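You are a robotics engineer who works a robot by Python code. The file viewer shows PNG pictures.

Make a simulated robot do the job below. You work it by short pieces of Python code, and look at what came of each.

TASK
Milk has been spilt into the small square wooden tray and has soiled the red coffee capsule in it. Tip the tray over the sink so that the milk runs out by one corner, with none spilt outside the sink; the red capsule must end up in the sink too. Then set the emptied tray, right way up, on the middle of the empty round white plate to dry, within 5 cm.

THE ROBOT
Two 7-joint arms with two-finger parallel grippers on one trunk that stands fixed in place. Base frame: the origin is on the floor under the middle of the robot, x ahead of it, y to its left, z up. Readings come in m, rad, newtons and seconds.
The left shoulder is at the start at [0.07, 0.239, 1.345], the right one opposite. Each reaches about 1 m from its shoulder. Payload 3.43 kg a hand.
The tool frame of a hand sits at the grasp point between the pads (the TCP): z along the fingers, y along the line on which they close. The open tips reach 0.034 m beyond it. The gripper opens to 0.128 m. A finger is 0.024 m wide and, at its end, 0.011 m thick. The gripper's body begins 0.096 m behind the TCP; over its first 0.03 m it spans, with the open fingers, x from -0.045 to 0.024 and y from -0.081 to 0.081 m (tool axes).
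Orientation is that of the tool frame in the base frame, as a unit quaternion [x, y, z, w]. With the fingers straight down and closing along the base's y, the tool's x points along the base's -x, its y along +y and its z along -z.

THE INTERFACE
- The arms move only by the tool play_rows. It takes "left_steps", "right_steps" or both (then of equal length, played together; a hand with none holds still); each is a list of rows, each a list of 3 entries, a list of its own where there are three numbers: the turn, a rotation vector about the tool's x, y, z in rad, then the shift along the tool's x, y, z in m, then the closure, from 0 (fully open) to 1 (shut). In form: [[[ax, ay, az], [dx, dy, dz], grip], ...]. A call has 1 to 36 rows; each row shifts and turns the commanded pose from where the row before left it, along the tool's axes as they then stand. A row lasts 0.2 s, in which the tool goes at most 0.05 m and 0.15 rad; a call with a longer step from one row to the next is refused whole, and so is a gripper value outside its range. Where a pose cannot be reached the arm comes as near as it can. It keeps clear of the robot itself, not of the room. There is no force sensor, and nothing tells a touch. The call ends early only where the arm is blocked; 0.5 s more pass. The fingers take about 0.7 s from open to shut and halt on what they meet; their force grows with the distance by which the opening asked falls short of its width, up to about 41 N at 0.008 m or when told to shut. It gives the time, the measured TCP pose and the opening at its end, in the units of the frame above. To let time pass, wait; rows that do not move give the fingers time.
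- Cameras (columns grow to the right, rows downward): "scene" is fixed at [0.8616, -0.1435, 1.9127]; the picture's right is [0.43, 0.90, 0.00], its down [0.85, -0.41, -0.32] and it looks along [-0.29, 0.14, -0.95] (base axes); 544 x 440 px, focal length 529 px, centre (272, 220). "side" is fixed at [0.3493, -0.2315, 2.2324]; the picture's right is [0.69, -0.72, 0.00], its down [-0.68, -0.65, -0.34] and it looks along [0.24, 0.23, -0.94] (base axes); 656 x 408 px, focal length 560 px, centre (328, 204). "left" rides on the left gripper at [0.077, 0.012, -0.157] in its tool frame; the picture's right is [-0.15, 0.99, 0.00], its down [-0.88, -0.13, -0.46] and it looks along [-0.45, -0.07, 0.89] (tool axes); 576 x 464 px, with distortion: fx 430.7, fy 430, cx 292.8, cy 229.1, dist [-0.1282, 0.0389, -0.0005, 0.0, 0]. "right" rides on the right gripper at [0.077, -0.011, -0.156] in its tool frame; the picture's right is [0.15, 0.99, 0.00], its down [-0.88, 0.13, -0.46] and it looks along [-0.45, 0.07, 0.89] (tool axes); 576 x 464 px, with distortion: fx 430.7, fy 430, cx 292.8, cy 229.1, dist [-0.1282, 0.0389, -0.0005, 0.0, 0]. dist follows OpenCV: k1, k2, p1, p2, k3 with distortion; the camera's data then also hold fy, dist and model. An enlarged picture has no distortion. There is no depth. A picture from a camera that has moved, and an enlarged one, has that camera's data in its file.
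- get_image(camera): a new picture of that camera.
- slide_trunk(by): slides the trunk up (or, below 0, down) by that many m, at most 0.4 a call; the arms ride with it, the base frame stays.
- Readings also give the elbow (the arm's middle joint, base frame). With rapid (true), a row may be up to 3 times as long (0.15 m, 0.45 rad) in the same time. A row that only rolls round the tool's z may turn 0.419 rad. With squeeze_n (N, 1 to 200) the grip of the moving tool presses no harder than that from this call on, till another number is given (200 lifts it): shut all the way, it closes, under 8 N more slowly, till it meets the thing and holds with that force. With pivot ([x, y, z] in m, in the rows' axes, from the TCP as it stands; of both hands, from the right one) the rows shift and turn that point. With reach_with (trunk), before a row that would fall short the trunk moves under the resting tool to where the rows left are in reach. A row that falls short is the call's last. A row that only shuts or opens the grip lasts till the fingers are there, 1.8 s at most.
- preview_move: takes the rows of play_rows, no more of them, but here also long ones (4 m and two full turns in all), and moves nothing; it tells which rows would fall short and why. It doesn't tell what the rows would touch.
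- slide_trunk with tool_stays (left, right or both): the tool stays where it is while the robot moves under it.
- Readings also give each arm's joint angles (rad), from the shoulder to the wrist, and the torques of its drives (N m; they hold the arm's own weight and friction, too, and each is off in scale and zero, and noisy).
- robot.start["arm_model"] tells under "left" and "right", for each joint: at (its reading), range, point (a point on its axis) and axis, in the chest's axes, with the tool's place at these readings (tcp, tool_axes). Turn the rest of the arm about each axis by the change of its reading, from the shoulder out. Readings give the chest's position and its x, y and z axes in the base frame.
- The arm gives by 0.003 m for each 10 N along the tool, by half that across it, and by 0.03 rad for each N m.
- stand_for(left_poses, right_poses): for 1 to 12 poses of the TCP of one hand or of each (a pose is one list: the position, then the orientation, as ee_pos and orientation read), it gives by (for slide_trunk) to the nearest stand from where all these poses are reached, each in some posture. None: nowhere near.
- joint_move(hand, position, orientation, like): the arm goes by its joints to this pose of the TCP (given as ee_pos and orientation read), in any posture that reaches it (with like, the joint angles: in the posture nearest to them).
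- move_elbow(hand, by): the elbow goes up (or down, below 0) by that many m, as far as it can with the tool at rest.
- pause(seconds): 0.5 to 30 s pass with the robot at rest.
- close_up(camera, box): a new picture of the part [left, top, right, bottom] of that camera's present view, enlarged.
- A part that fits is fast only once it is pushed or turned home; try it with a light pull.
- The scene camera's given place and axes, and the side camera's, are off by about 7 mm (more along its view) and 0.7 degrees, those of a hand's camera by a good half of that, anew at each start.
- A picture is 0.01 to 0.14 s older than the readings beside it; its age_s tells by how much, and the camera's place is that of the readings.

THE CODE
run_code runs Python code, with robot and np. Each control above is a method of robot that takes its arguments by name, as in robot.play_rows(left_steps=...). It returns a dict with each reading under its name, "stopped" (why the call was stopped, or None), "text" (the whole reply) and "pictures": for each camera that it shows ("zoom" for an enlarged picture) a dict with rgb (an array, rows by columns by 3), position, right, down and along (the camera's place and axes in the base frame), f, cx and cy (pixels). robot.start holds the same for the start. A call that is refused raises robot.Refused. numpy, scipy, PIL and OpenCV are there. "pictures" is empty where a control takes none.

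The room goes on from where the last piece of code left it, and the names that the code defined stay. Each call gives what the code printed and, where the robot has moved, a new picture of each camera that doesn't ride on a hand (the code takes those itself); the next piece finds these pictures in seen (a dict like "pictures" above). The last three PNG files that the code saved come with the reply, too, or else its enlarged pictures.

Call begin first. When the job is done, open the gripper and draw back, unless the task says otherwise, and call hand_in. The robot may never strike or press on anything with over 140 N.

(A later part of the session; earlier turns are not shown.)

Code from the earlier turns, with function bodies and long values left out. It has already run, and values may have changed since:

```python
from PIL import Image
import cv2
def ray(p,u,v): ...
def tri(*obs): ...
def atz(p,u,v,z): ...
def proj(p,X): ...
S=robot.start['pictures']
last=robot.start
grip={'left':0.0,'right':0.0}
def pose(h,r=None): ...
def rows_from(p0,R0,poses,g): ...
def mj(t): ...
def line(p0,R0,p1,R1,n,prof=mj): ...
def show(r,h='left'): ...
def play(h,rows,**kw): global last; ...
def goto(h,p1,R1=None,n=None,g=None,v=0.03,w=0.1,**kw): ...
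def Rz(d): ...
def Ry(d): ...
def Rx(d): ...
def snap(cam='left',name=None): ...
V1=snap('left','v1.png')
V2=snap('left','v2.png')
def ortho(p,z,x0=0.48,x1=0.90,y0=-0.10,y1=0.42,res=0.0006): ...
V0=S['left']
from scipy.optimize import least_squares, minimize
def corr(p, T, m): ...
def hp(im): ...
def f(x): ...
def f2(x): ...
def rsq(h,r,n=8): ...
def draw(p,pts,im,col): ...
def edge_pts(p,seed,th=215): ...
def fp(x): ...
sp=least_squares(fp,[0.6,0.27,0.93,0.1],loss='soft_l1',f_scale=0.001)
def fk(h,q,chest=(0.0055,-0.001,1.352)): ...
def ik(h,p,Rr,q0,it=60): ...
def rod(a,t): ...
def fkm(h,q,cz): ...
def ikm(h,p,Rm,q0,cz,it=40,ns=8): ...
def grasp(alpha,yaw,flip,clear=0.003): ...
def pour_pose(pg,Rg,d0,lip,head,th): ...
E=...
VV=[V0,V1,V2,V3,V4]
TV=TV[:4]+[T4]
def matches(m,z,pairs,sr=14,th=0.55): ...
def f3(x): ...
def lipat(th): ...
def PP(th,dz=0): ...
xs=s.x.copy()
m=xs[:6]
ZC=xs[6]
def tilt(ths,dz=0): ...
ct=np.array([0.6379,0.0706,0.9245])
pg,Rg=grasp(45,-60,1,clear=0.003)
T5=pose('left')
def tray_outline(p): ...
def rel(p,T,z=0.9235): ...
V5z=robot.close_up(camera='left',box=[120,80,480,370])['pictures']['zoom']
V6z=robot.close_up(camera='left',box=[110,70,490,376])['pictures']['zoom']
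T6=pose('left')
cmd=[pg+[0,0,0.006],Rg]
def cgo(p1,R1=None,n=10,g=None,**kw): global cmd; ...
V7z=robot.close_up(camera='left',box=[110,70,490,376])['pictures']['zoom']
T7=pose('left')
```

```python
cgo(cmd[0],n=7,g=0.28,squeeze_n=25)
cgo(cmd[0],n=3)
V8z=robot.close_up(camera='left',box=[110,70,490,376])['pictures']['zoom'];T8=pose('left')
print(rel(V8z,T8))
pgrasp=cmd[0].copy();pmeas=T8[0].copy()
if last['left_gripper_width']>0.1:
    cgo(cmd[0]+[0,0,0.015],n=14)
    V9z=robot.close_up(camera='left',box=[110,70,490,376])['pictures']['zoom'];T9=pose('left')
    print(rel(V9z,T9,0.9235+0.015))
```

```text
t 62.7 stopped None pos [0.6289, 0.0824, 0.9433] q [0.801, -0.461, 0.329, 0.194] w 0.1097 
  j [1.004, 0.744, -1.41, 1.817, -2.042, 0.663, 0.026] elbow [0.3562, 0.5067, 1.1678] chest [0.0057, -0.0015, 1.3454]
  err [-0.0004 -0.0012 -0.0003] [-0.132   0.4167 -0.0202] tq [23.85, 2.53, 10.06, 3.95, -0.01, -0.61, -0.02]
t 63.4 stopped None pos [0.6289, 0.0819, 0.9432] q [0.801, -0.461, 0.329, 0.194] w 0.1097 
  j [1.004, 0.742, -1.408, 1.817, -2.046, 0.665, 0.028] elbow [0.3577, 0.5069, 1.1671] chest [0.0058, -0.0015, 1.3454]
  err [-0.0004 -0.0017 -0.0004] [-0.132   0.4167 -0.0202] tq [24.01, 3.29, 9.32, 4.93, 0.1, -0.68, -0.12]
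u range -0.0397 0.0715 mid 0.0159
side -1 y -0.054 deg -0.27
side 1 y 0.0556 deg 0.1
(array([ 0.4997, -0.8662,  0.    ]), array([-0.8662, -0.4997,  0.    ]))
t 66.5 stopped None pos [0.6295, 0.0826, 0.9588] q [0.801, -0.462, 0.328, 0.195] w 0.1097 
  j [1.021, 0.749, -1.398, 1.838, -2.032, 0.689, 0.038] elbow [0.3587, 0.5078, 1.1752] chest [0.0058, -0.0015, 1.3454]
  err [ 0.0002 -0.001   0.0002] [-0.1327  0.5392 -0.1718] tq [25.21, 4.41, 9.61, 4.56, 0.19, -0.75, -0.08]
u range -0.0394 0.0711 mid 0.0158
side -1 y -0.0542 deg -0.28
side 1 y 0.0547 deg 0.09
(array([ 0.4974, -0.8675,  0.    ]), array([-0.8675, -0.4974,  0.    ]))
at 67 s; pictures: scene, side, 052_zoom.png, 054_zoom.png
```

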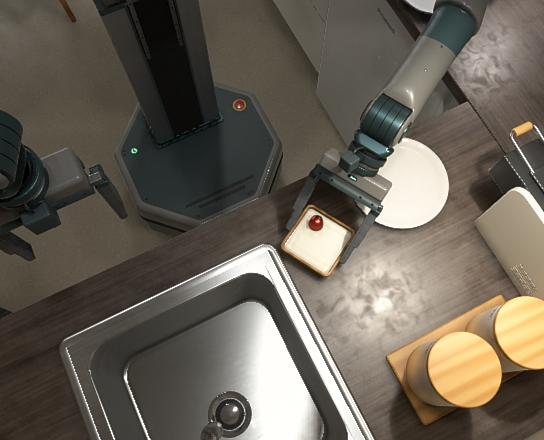

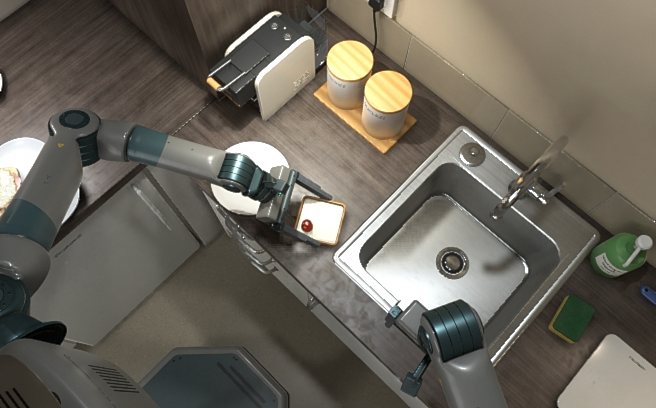

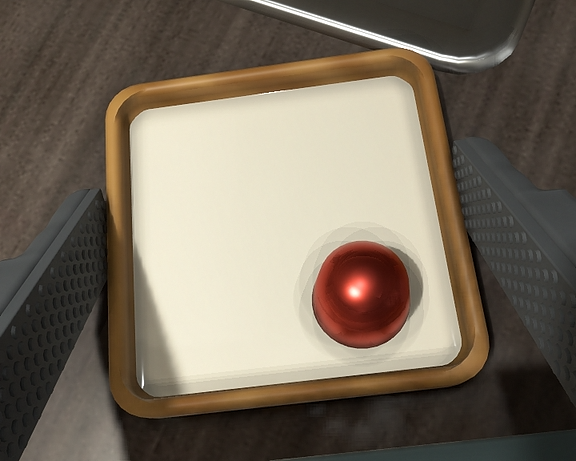

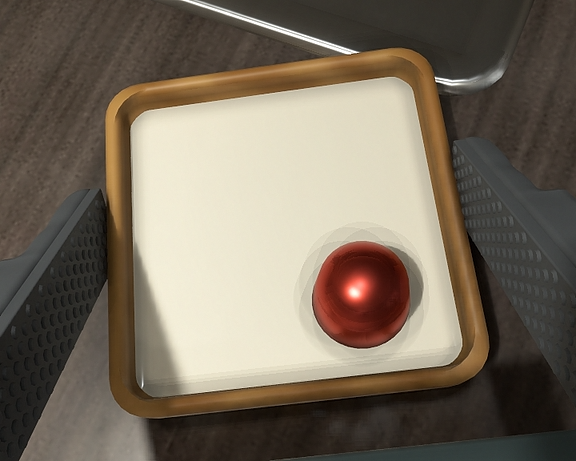

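```python
pg=pgrasp.copy()
cgo(pg+[0,0,0.042],n=14)
cgo(*PP(0),n=36)
W=robot.close_up(camera='left',box=[60,20,540,406])['pictures']['zoom']
```

```text
t 69.4 stopped None pos [0.6303, 0.0832, 0.9844] q [0.801, -0.462, 0.328, 0.195] w 0.1097 
  j [1.052, 0.761, -1.379, 1.873, -2.011, 0.731, 0.056] elbow [0.3649, 0.5115, 1.1843] chest [0.0058, -0.0015, 1.3454]
  err [ 0.001  -0.0004 -0.0012] [-0.1327  0.5392 -0.1718] tq [24.67, 2.75, 9.86, 4.25, -0.05, -0.7, -0.03]
t 77.1 stopped None pos [0.7068, -0.1794, 0.9829] q [0.838, -0.392, 0.344, 0.164] w 0.1097 
  j [1.079, 0.113, -1.347, 1.4, -2.384, 0.897, 0.438] elbow [0.455, 0.2549, 1.1541] chest [0.0051, -0.0019, 1.346]
  err [ 0.0003 -0.0016 -0.0012] [-0.017   0.3711 -0.261 ] tq [29.46, -3.77, 9.16, 4.66, -0.22, -0.65, -0.06]
at 77 s; pictures: scene, side, 058_zoom.png
```

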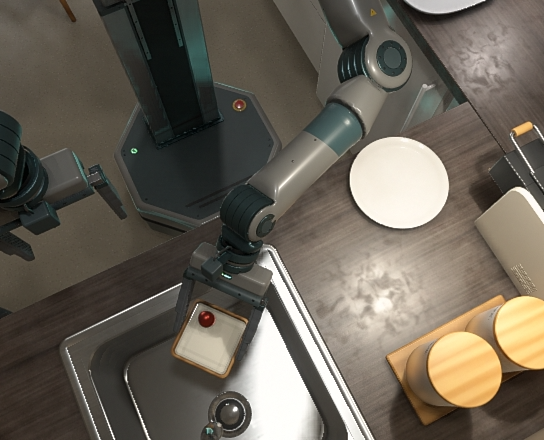

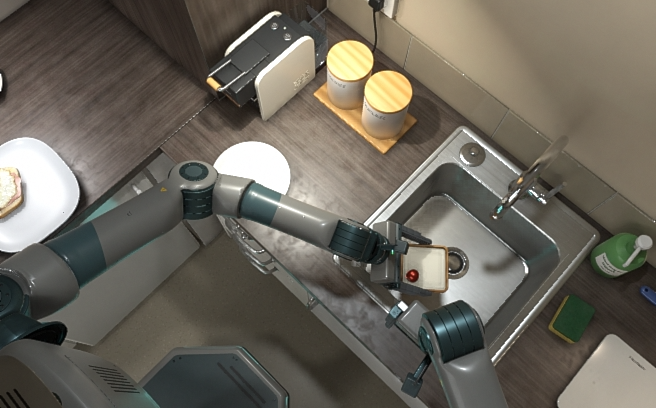

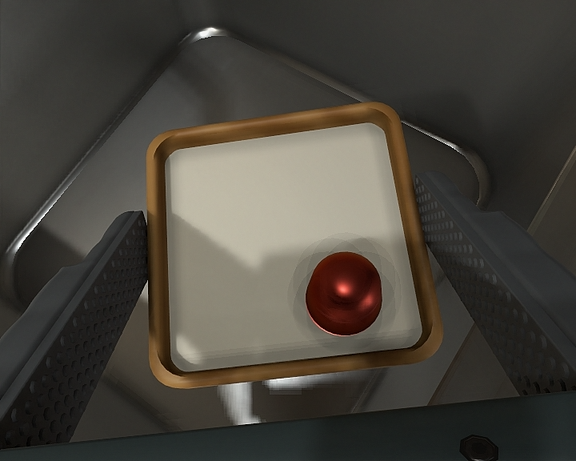

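```python
def lipat(th):
    k=np.clip((th-35)/85,0,1);k=k*k*(3-2*k)
    return np.array([0.785,-0.195,0.942])*(1-k)+np.array([0.765,-0.195,0.995])*k
cgo(*PP(0),n=12)
theta=0
def ctilt(t1,n):
    global cmd,theta
    ths=[theta+(t1-theta)*(0.5-0.5*np.cos(np.pi*(i+1)/n)) for i in range(n)]
    ps=[PP(t) for t in ths]
    r=play('left',rows_from(cmd[0],cmd[1],ps,grip['left']));cmd=list(ps[-1]);theta=t1;show(r)
    p,Rr=pose('left');print('  err',p-cmd[0],np.degrees((Rr*cmd[1].inv()).as_rotvec()))
def look(name): 
    Image.fromarray(robot.close_up(camera='left',box=[60,20,540,406])['pictures']['zoom']['rgb']).save(name)
ctilt(6,18);look('a.png')
ctilt(10,24);look('b.png')
```

```text
t 79.6 stopped None pos [0.7062, -0.1789, 0.9626] q [0.838, -0.392, 0.344, 0.164] w 0.1097 
  j [1.049, 0.108, -1.356, 1.37, -2.403, 0.864, 0.428] elbow [0.4475, 0.2548, 1.1396] chest [0.0051, -0.0019, 1.346]
  err [-0.0003 -0.0011  0.0015] [-0.017   0.3711 -0.261 ] tq [28.64, -5.22, 8.76, 5.81, -0.39, -0.73, 0.0]
t 83.3 stopped None pos [0.7072, -0.1855, 0.9692] q [0.87, -0.349, 0.306, 0.167] w 0.1097 
  j [1.072, 0.066, -1.33, 1.328, -2.349, 0.953, 0.492] elbow [0.4502, 0.234, 1.1463] chest [0.0051, -0.002, 1.346]
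  err [-0.0006 -0.0011 -0.0002] [-0.0189  0.2291 -0.2642]
t 88.7 stopped None pos [0.7083, -0.1906, 0.9744] q [0.889, -0.317, 0.28, 0.173] w 0.1097 
  j [1.096, 0.042, -1.325, 1.295, -2.302, 0.991, 0.552] elbow [0.4514, 0.2239, 1.1571] chest [0.0052, -0.002, 1.3457]
  err [-0.001  -0.0012 -0.0003] [-0.2764  0.3326 -0.7907]
at 89 s; pictures: scene, side, a.png, b.png
```

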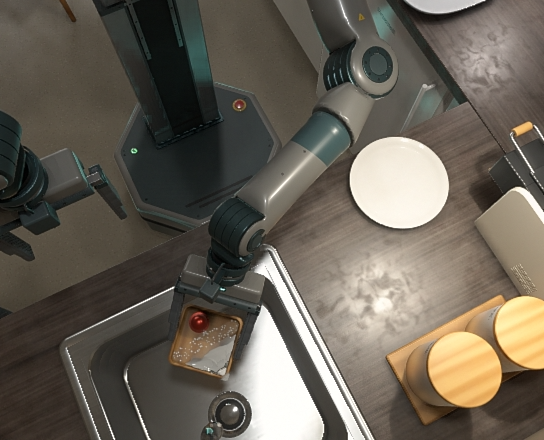

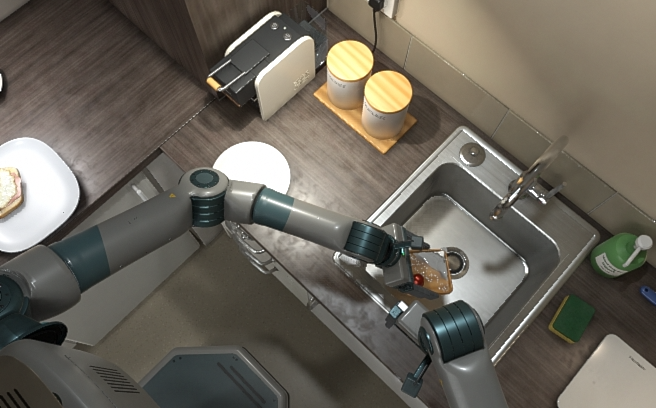

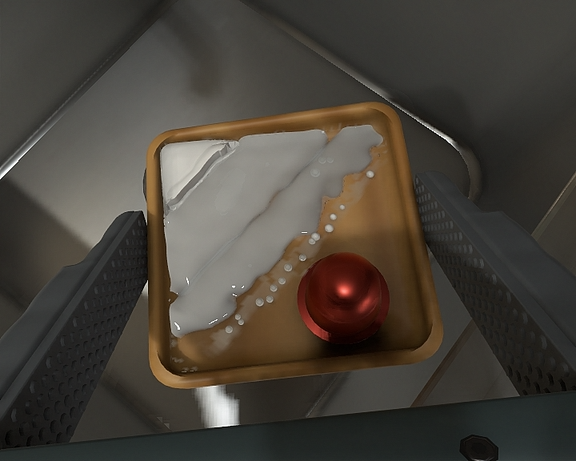

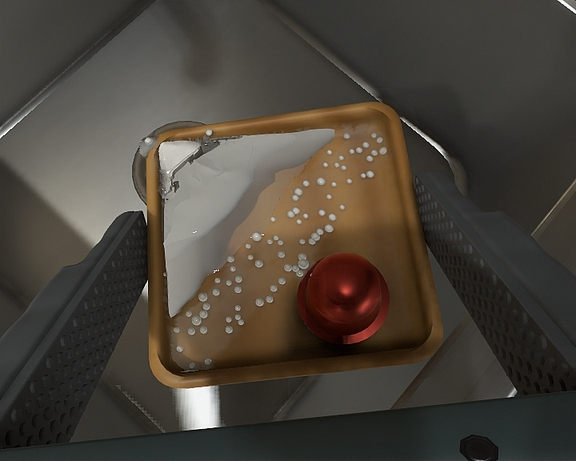

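```python
ctilt(14,26);look('a.png')
ctilt(19,26);look('b.png')
ctilt(26,26);look('c.png')
```

```text
t 96.8 stopped None pos [0.7116, -0.1969, 0.979] q [0.909, -0.276, 0.259, 0.173] w 0.1097 
  j [1.107, 0.009, -1.306, 1.253, -2.285, 1.04, 0.614] elbow [0.4553, 0.2113, 1.1626] chest [0.0052, -0.0021, 1.3457]
  err [ 0.     -0.0021 -0.0008] [-0.0925 -0.0687 -0.6225]
t 102.8 stopped None pos [0.7154, -0.204, 0.985] q [0.934, -0.213, 0.227, 0.178] w 0.1096 
  j [1.121, -0.038, -1.272, 1.187, -2.258, 1.1, 0.71] elbow [0.4592, 0.1912, 1.1718] chest [0.0052, -0.0024, 1.3457]
  err [-0.     -0.0021 -0.001 ] [-0.0873  0.4899 -0.2968]
t 108.6 stopped None pos [0.7239, -0.2139, 0.9926] q [0.956, -0.116, 0.195, 0.186] w 0.1096 
  j [1.134, -0.098, -1.227, 1.096, -2.25, 1.147, 0.859] elbow [0.4607, 0.1669, 1.1778] chest [0.0052, -0.0024, 1.3457]
  err [ 0.0008 -0.0021 -0.0015] [-0.0176  0.0265 -0.513 ]
at 109 s; pictures: scene, side, a.png, b.png, c.png
```

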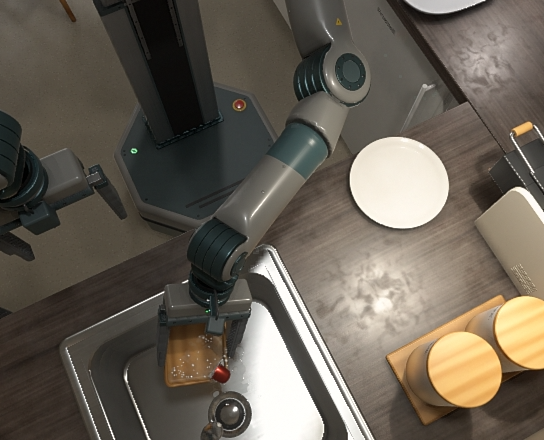

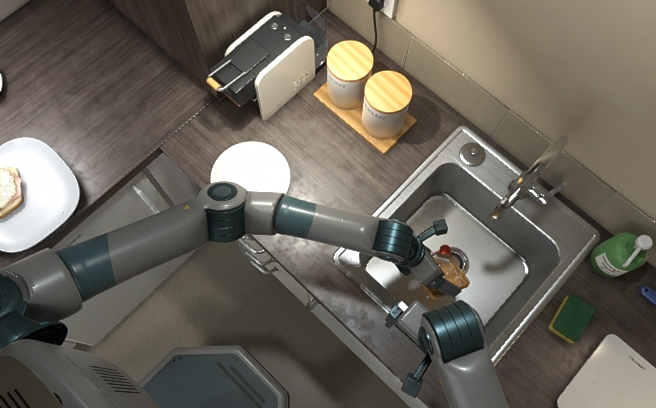

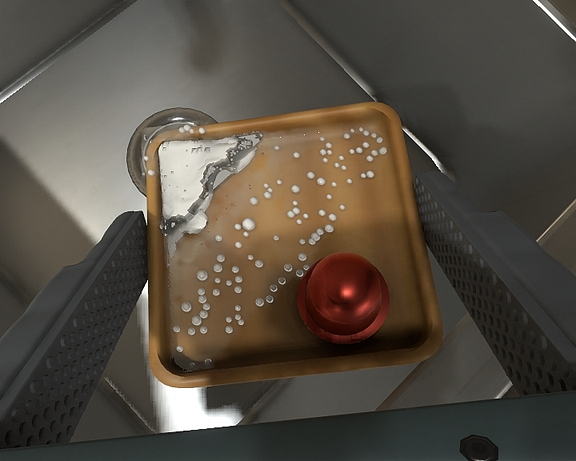

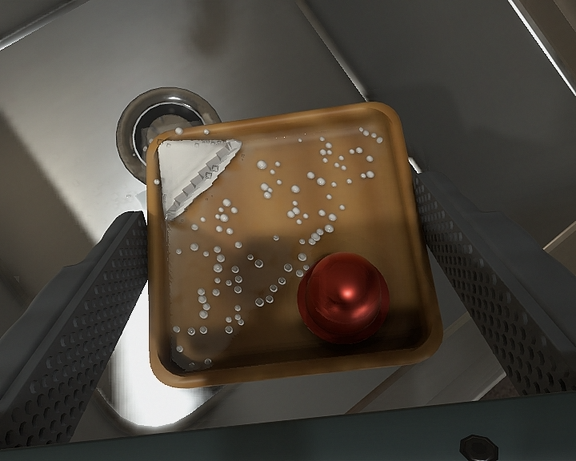

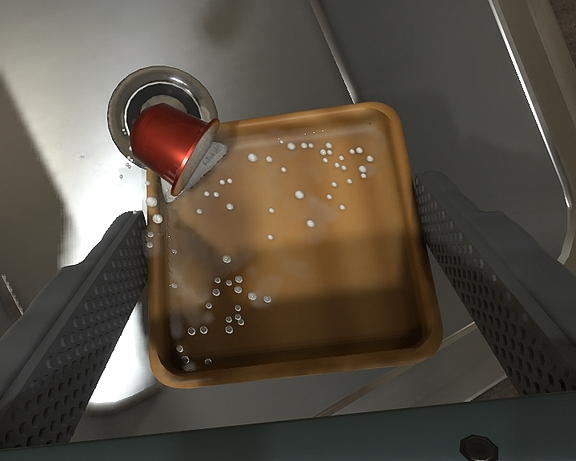

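```python
ctilt(38,26);look('a.png')
ctilt(52,26);look('b.png')
ctilt(70,26);look('c.png')
```

```text
t 114.4 stopped None pos [0.7415, -0.226, 1.0043] q [0.963, 0.081, 0.144, 0.214] w 0.1096 
  j [1.15, -0.175, -1.136, 0.953, -2.26, 1.178, 1.166] elbow [0.4562, 0.1376, 1.1868] chest [0.0053, -0.0024, 1.3457]
  err [ 0.0001 -0.0024 -0.002 ] [-0.0412  0.4041 -0.6692]
t 120.2 stopped None pos [0.7591, -0.2246, 1.0196] q [0.911, 0.291, 0.107, 0.271] w 0.1096 
  j [1.124, -0.176, -1.042, 0.953, -2.327, 1.155, 1.562] elbow [0.4538, 0.1345, 1.1816] chest [0.0053, -0.0024, 1.3457]
  err [-0.0008 -0.0025 -0.0025] [-0.0841  0.2286 -0.3977]
t 126.0 stopped None pos [0.7658, -0.2049, 1.0414] q [0.808, 0.453, 0.066, 0.371] w 0.1096 
  j [1.016, -0.094, -0.923, 1.152, -2.431, 1.089, 1.95] elbow [0.4408, 0.172, 1.1398] chest [0.0052, -0.0023, 1.3457]
  err [-0.0007 -0.0016 -0.0016] [ 0.1609  0.3616 -0.4569]
at 126 s; pictures: scene, side, a.png, b.png, c.png
```

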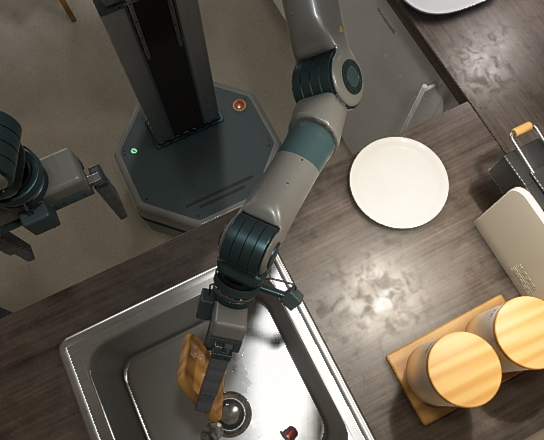

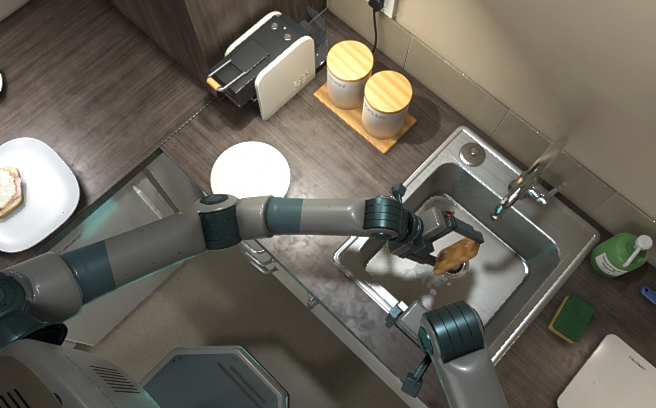

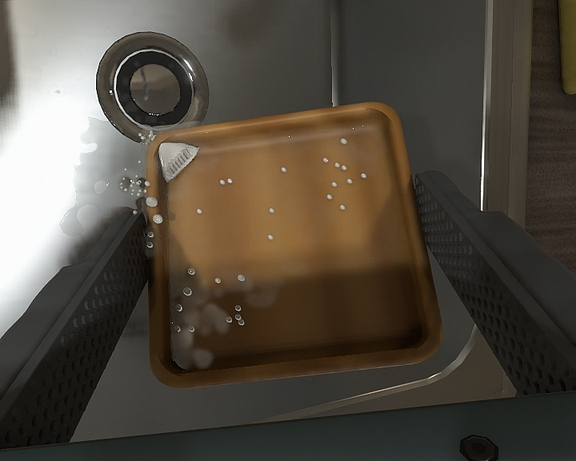

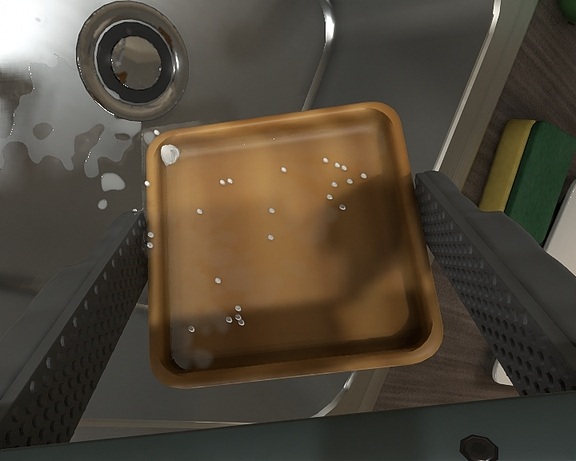

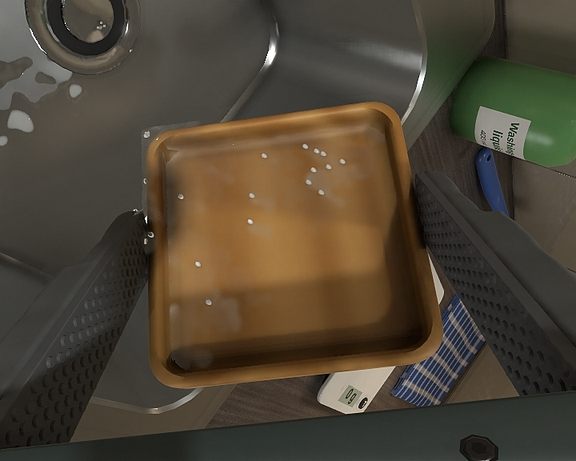

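```python
ctilt(95,24)
last=robot.pause(seconds=10);look('a.png')
last=robot.pause(seconds=10);look('b.png')
```

```text
t 133.6 stopped None pos [0.7567, -0.1725, 1.0596] q [0.66, 0.535, 0.004, 0.527] w 0.1096 
  j [0.78, -0.002, -0.75, 1.417, -2.525, 0.869, 2.176] elbow [0.3866, 0.2166, 1.0575] chest [0.0049, -0.0019, 1.3457]
  err [ 0.0006 -0.0022 -0.0021] [ 0.3123  0.4032 -0.4825]
at 154 s; pictures: scene, side, a.png, b.png
```

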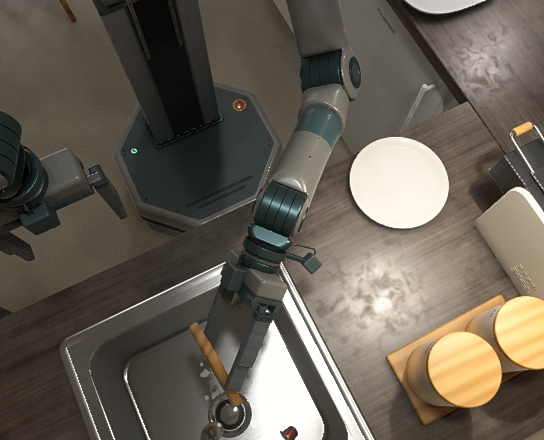

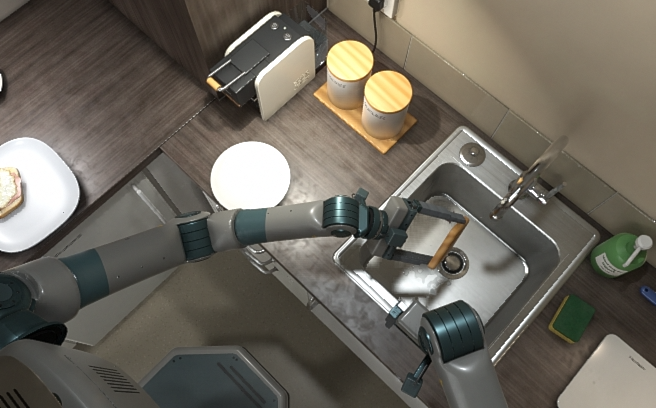

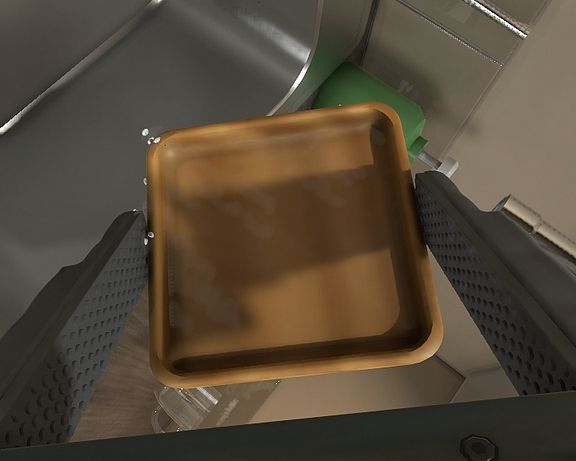

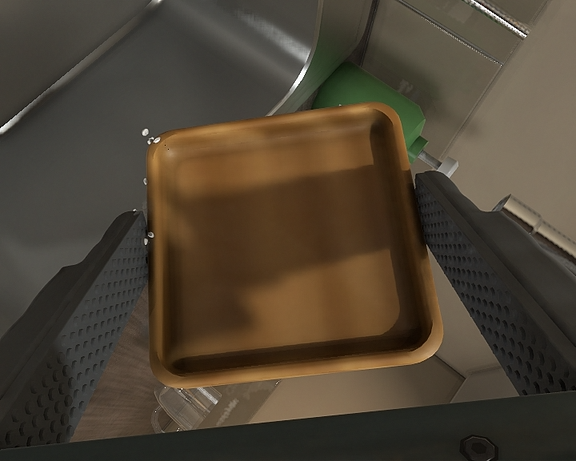

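```python
def lipat(th):
    k=np.clip((th-35)/85,0,1);k=k*k*(3-2*k)
    z0=0.942+0.033*np.clip((95-th)/60,0,1)
    return np.array([0.785,-0.195,z0])*(1-k)+np.array([0.765,-0.195,0.995])*k
ctilt(0,36)
last=robot.pause(seconds=3);look('a.png')
PZ1=robot.close_up(camera='scene',box=[335,128,465,236])['pictures']['zoom'];PZ2=robot.close_up(camera='side',box=[180,130,320,226])['pictures']['zoom']
def stretch(im,a=3,b=99.8):
    g=im.astype(float).mean(-1);k=g>np.percentile(g,70)-25;l,h=np.percentile(g[k],[a,b]);return np.clip((cv2.GaussianBlur(g,(0,0),1.2)-l)/(h-l)*255,0,255).astype('u1')
Image.fromarray(stretch(PZ1['rgb'])).save('b.png');Image.fromarray(stretch(PZ2['rgb'])).save('c.png')
```

```text
t 161.3 stopped None pos [0.7069, -0.1793, 0.9926] q [0.837, -0.392, 0.343, 0.165] w 0.1096 
  j [1.096, 0.119, -1.351, 1.412, -2.365, 0.906, 0.445] elbow [0.4527, 0.2567, 1.1578] chest [0.0051, -0.0019, 1.3457]
  err [ 0.0004 -0.0015 -0.0015] [-0.0868  0.4725 -0.3643]
at 164 s; pictures: scene, side, a.png, b.png, c.png
```

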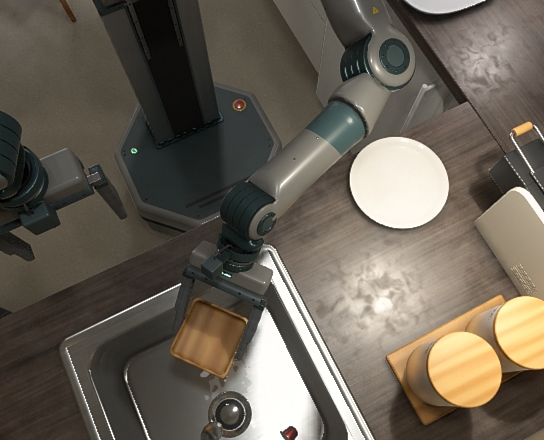

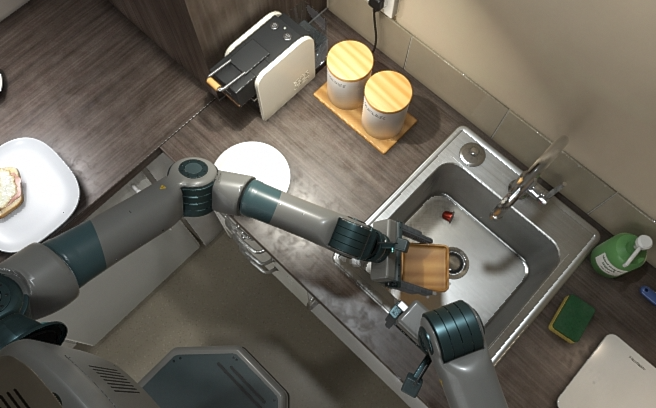

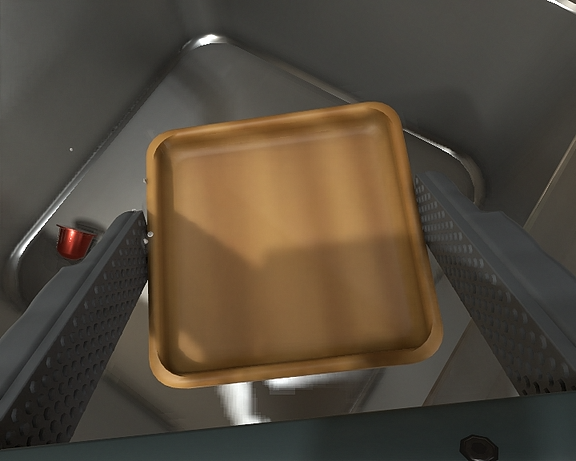

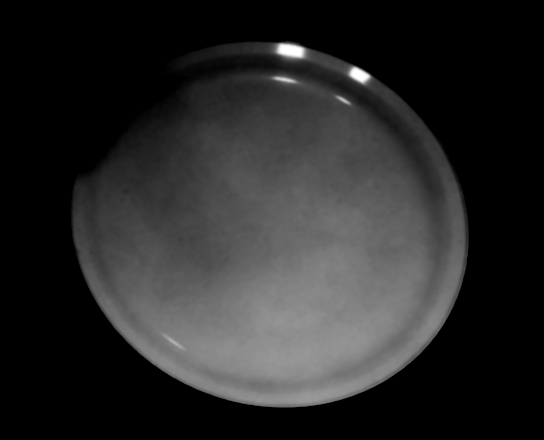

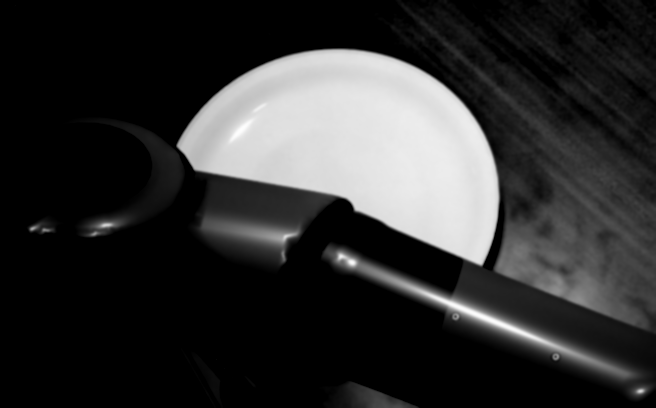

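```python
print([atz(S['side'],*u,0.908) for u in[(200,88),(112,5),(165,148)]])
C=[corr(p,T,m+xs[9+6*i:15+6*i]) for i,(p,T) in enumerate(zip(VV,TV))]
E=[(C[i],E[i][1]) for i in range(3)]
sp=least_squares(fp,[0.6,0.27,0.93,0.1],loss='soft_l1',f_scale=0.001);print('plate',sp.x,np.abs(sp.fun).mean())
PC=sp.x[:2]
def held(xy,zb,head):
    Q=Rz(head+60);return np.array([xy[0],xy[1],zb])+Q.apply(pg-[ct[0],ct[1],ZC]),Q*Rg
tgt=held(PC,0.965,-40)
print(robot.preview_move(left_steps=rows_from(*cmd,[held([0.64,0.07],0.975,-45),tgt,held(PC,0.912,-40)],grip['left']))['text'])
cgo(*held([0.635,0.07],0.972,-45),n=20)
cgo(*held(PC,0.955,-40),n=20)
W=snap('left','a.png')
```

```text
[array([0.6944, 0.5801, 0.908 ]), array([0.7026, 0.9681, 0.908 ]), array([0.5114, 0.5118, 0.908 ])]
Traceback (most recent call last):
  File "code27", line 4, in <module>
    E=[(C[i],E[i][1]) for i in range(3)]
             ~^^^
IndexError: invalid index to scalar variable.
at 164 s; pictures: none, as the robot has not moved
```

```python
E=[(C[0],[u for u in edge_pts(V0,(380,180),190) if u[0]<425][::5]),(C[1],[u for u in edge_pts(V1,(520,100),180) if 3<u[1]<140 and u[0]<500][::5]),(C[2],[u for u in edge_pts(V2,(540,130),190) if u[1]<150 and 440<u[0]<570][::5])]
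sp=least_squares(fp,[0.6,0.27,0.93,0.1],loss='soft_l1',f_scale=0.001);print('plate',sp.x,np.abs(sp.fun).mean())
PC=sp.x[:2]
assert np.linalg.norm(PC-[0.6015,0.2747])<0.01
def held(xy,zb,head):
    Q=Rz(head+60);return np.array([xy[0],xy[1],zb])+Q.apply(pg-[ct[0],ct[1],ZC]),Q*Rg
tgt=held(PC,0.965,-40)
pv=robot.preview_move(left_steps=rows_from(*cmd,[held([0.64,0.07],0.975,-45),tgt,held(PC,0.912,-40)],grip['left']))['text'];print(pv)
if 'every row' in pv:
    cgo(*held([0.635,0.07],0.972,-45),n=20)
    cgo(*held(PC,0.955,-40),n=20)
    W=snap('left','a.png')
```

```text
plate [0.6012 0.2755 0.9287 0.0989] 0.000337255038576113
every row is in reach
t 168.5 stopped None pos [0.625, 0.0793, 1.0055] q [0.852, -0.358, 0.35, 0.15] w 0.1096 
  j [0.984, 0.737, -1.285, 2.023, -2.367, 0.93, 0.522] elbow [0.3566, 0.5016, 1.1664] chest [0.0053, -0.001, 1.3469]
  err [ 0.0017 -0.001  -0.002 ] [-0.0495  0.3541 -0.7018] tq [22.61, 3.69, 9.87, 4.42, -0.37, -0.5, -0.01]
t 173.6 stopped None pos [0.5917, 0.2836, 0.9884] q [0.868, -0.318, 0.355, 0.136] w 0.1096 
  j [0.89, 1.178, -1.278, 2.047, -2.143, 0.616, 0.278] elbow [0.2256, 0.6248, 1.2319] chest [0.0041, 0.0009, 1.3453]
  err [ 0.0031 -0.0011 -0.0021] [-0.2616  0.6067 -0.4864] tq [16.69, 9.59, 9.88, 4.41, -0.18, -0.57, 0.0]
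at 174 s; pictures: scene, side, a.png
```

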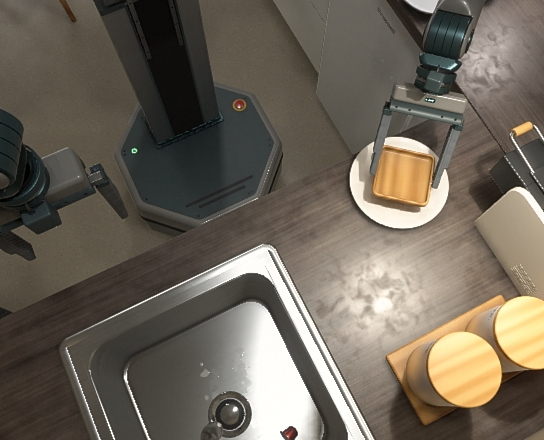

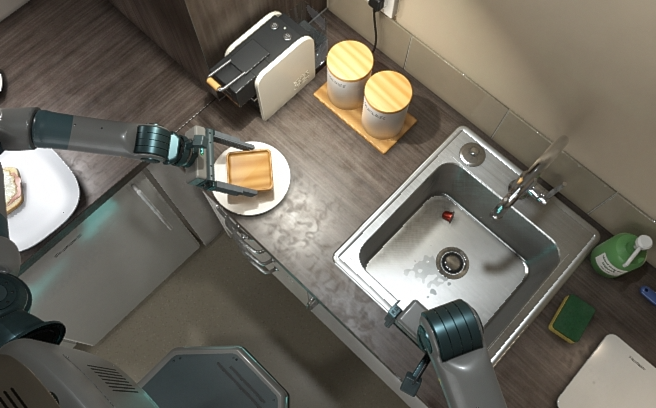

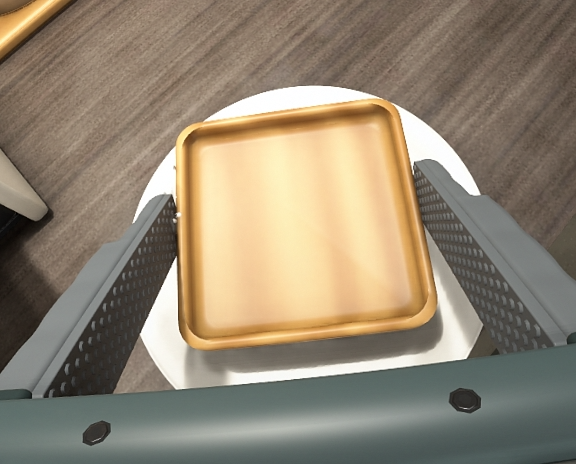

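```python
XY=PC+[-0.002,0.001]
cgo(*held(XY,0.933,-40),n=10)
def fz():
    q=np.array(last['left_joint angles']);pp,RR,pts,axs=fkm('left',q,last['chest position'][2])
    return np.cross(axs,pp+RR@[-0.012,0,0.03]-pts)[:,2]
print('Jz',fz())
def step(zb):
    global cmd
    p1,R1=held(XY,zb,-40)
    r=play('left',rows_from(cmd[0],cmd[1],line(cmd[0],cmd[1],p1,R1,2)+[(p1,R1)],grip['left']));cmd=[p1,R1]
    tq=np.array(r['left_joint torques']);print(round(zb,4),'dz',round(r['left_ee_pos'][2]-p1[2],4),tq,r['stopped']);return tq
base=[step(z) for z in(0.9315,0.930)]
zb=0.930;Jz=fz();sig=np.array([0.5,0.5,0.35,0.4,0.12,0.07,0.07])
while zb>0.9105:
    zb-=0.001;tq=step(zb);d=tq-np.mean(base,0);F=-(Jz*d/sig**2).sum()/((Jz/sig)**2).sum();print('   F',round(F,2))
    if abs(F)>2.5:break
    if abs(F)<1: base.append(tq)
look('a.png')
```

```text
t 176.1 stopped None pos [0.5887, 0.2846, 0.9664] q [0.868, -0.318, 0.355, 0.136] w 0.1096 
  j [0.883, 1.171, -1.321, 2.026, -2.187, 0.572, 0.297] elbow [0.2269, 0.6194, 1.228] chest [0.0051, 0.0004, 1.344]
  err [ 0.0021 -0.0011 -0.0021] [-0.2616  0.6067 -0.4864] tq [16.52, 9.77, 9.43, 3.67, -0.09, -0.81, -0.05]
Jz [ 0.5262  0.0228  0.4737  0.1863 -0.0279 -0.1724  0.0001]
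0.9315 dz -0.0011 [17.01  8.86  9.16  3.8  -0.13 -0.76 -0.01] None
0.93 dz -0.0017 [16.65  9.23  9.72  3.52 -0.17 -0.75 -0.05] None
0.929 dz -0.0009 [16.73  9.16  9.65  3.31 -0.16 -0.77 -0.05] None
   F -0.08
0.928 dz -0.0013 [16.43  9.27  9.37  3.45 -0.16 -0.81  0.  ] None
   F -0.04
0.927 dz -0.002 [16.55  9.53  9.48  3.36 -0.16 -0.73 -0.02] None
   F 0.21
0.926 dz -0.0021 [16.58  9.74  9.47  4.31 -0.16 -0.6   0.01] None
   F 0.54
0.925 dz -0.0011 [16.37  9.44  9.98  3.59 -0.12 -0.79 -0.04] None
   F -0.34
0.924 dz -0.0003 [17.34 10.    9.27  4.14 -0.02 -0.68 -0.08] None
   F 0.15
0.923 dz -0.0009 [16.48  9.6   8.96  4.21 -0.16 -0.74  0.  ] None
   F 0.19
0.922 dz -0.0019 [16.01  9.98  9.26  3.47  0.02 -0.6  -0.09] None
   F 0.81
0.921 dz -0.0011 [16.15  8.88  8.85  2.78 -0.18 -0.54 -0.07] None
   F 1.16
0.92 dz -0.0002 [14.59  9.56  7.62  3.29  0.17  0.06 -0.11] None
   F 4.3
at 185 s; pictures: scene, side, a.png
```

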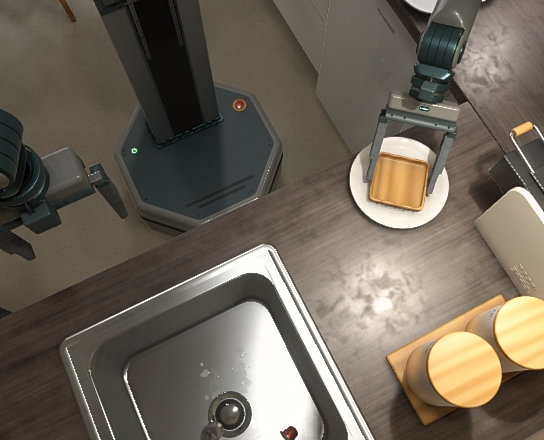

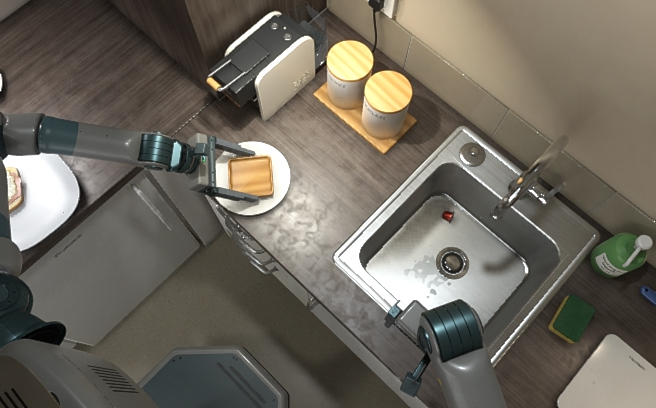

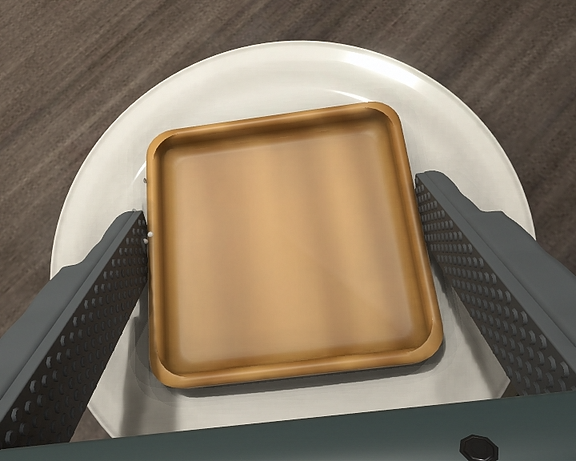

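```python
grip['left']=0.18
cgo(cmd[0],n=5,g=0.05)
cgo(cmd[0],n=2)
look('a.png')
cgo(cmd[0]+[0,0,0.05],n=12)
cgo(cmd[0]+[-0.02,0.0,0.07],n=10,g=0.0)
VF=snap('left','b.png');TF=pose('left')
```

```text
t 186.2 stopped None pos [0.5881, 0.2838, 0.953] q [0.869, -0.316, 0.356, 0.135] w 0.1216 
  j [0.859, 1.159, -1.321, 2.005, -2.204, 0.555, 0.295] elbow [0.2269, 0.6184, 1.2166] chest [0.0044, -0.0011, 1.3445]
  err [ 0.0015 -0.0019 -0.0025] [-0.2657  0.5419 -0.1948] tq [16.7, 9.67, 9.29, 3.82, 0.07, -0.58, -0.17]
t 186.7 stopped None pos [0.5881, 0.2837, 0.9531] q [0.869, -0.316, 0.356, 0.135] w 0.1216 
  j [0.859, 1.159, -1.321, 2.005, -2.204, 0.555, 0.295] elbow [0.2269, 0.6184, 1.2166] chest [0.0044, -0.0011, 1.3445]
  err [ 0.0015 -0.002  -0.0024] [-0.2657  0.5419 -0.1948] tq [17.14, 9.67, 8.83, 4.15, -0.11, -0.6, -0.14]
t 189.8 stopped None pos [0.5914, 0.2844, 1.0028] q [0.869, -0.316, 0.356, 0.135] w 0.1216 
  j [0.927, 1.196, -1.283, 2.072, -2.114, 0.637, 0.278] elbow [0.2264, 0.6242, 1.2393] chest [0.0045, -0.0011, 1.3445]
  err [ 0.0048 -0.0013 -0.0027] [-0.2657  0.5419 -0.1948] tq [15.79, 9.85, 8.97, 3.97, -0.2, -0.65, 0.1]
t 192.2 stopped None pos [0.5697, 0.2859, 1.0722] q [0.868, -0.319, 0.355, 0.133] w 0.1255 
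  j [1.023, 1.264, -1.241, 2.199, -2.032, 0.75, 0.312] elbow [0.2098, 0.6388, 1.2723] chest [0.0047, -0.0009, 1.3441]
  err [ 0.0031  0.0002 -0.0033] [ 0.0782  0.483  -0.4623] tq [15.98, 8.67, 9.48, 2.72, -0.05, -0.42, -0.15]
at 192 s; pictures: scene, side, a.png, b.png
```

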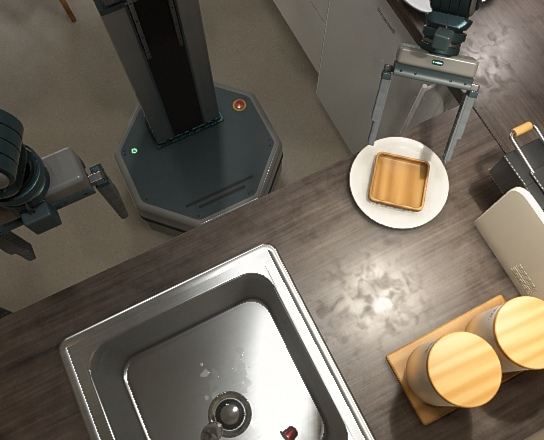

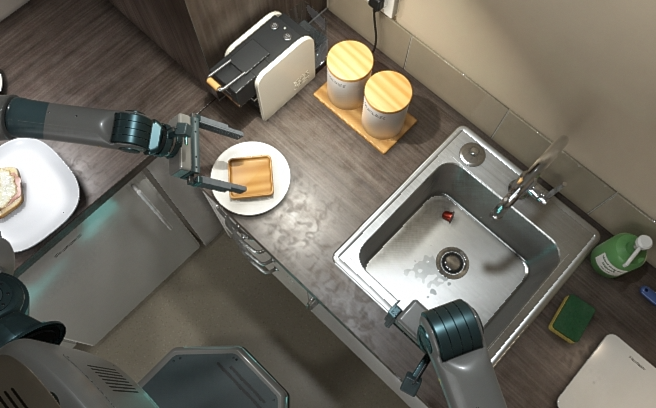

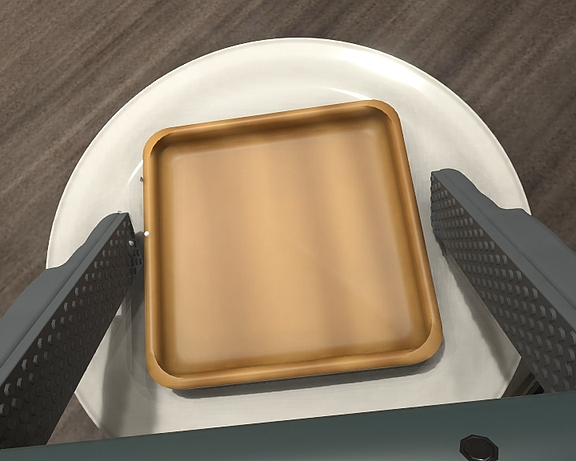

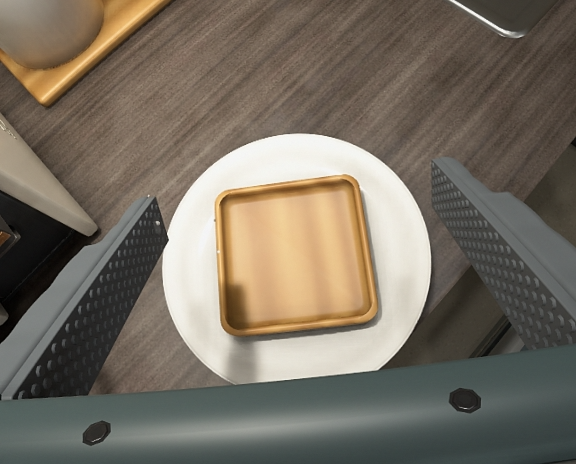

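```python
Cf=corr(VF,TF,m)
tc=np.mean([atz(Cf,*u,0.935) for u in[(220,194),(356,179),(374,315),(226,331)]],0);print('tray',tc,'offset',np.linalg.norm(tc[:2]-PC))
cgo(cmd[0]+[-0.03,-0.02,0.07],n=10)
cgo(cmd[0],n=3)
a=robot.close_up(camera='scene',box=[100,130,470,440]);b=robot.close_up(camera='side',box=[280,140,570,350])
print(tri((seen['scene'],289,433),(seen['side'],447,216)))
```

```text
tray [0.6011 0.2726 0.935 ] offset 0.002812823413865319
t 194.6 stopped None pos [0.5408, 0.265, 1.1423] q [0.868, -0.319, 0.356, 0.132] w 0.1255 
  j [1.119, 1.29, -1.154, 2.344, -1.955, 0.908, 0.41] elbow [0.2065, 0.641, 1.2924] chest [0.0045, -0.0009, 1.3441]
  err [ 0.0042 -0.0007 -0.0032] [ 0.1415  0.3472 -0.4059] tq [14.98, 6.23, 9.24, 1.59, -0.08, -0.47, 0.0]
t 195.3 stopped None pos [0.5409, 0.2648, 1.1426] q [0.868, -0.319, 0.356, 0.132] w 0.1255 
  j [1.121, 1.29, -1.154, 2.344, -1.955, 0.908, 0.41] elbow [0.2101, 0.6425, 1.2954] chest [0.0045, -0.001, 1.3441]
  err [ 0.0043 -0.0009 -0.0029] [ 0.1415  0.3472 -0.4059] tq [14.96, 5.6, 8.89, 0.97, -0.26, -0.55, -0.1]
(array([ 0.9334, -0.1343,  0.765 ]), [0.0064, 0.0064])
at 195 s; pictures: scene, side, 121_zoom.png, 122_zoom.png
```

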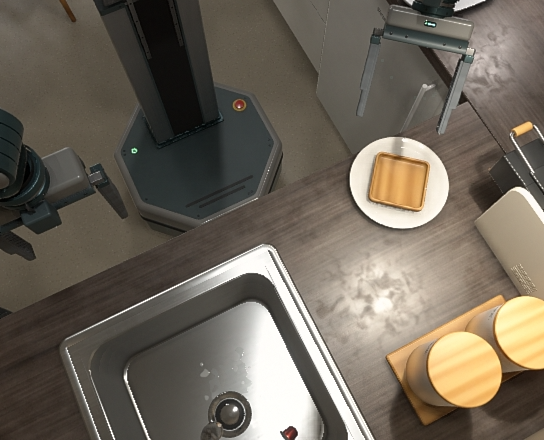

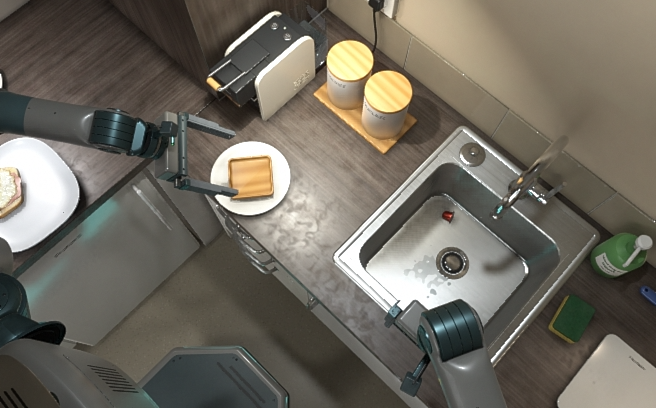

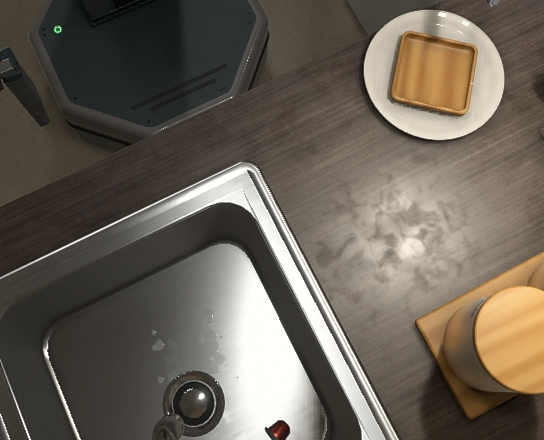

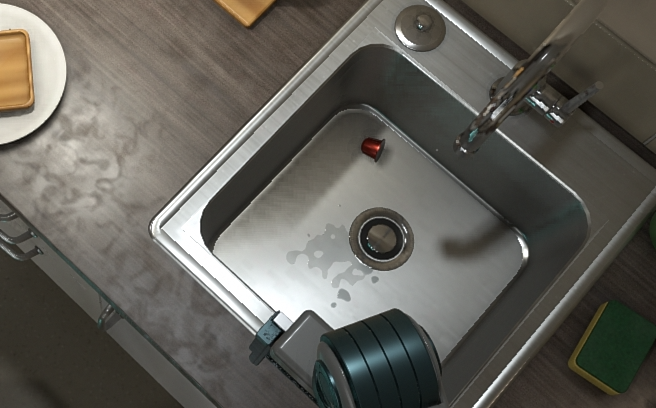

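Request:
hand_in()

```text
Handed in.
```

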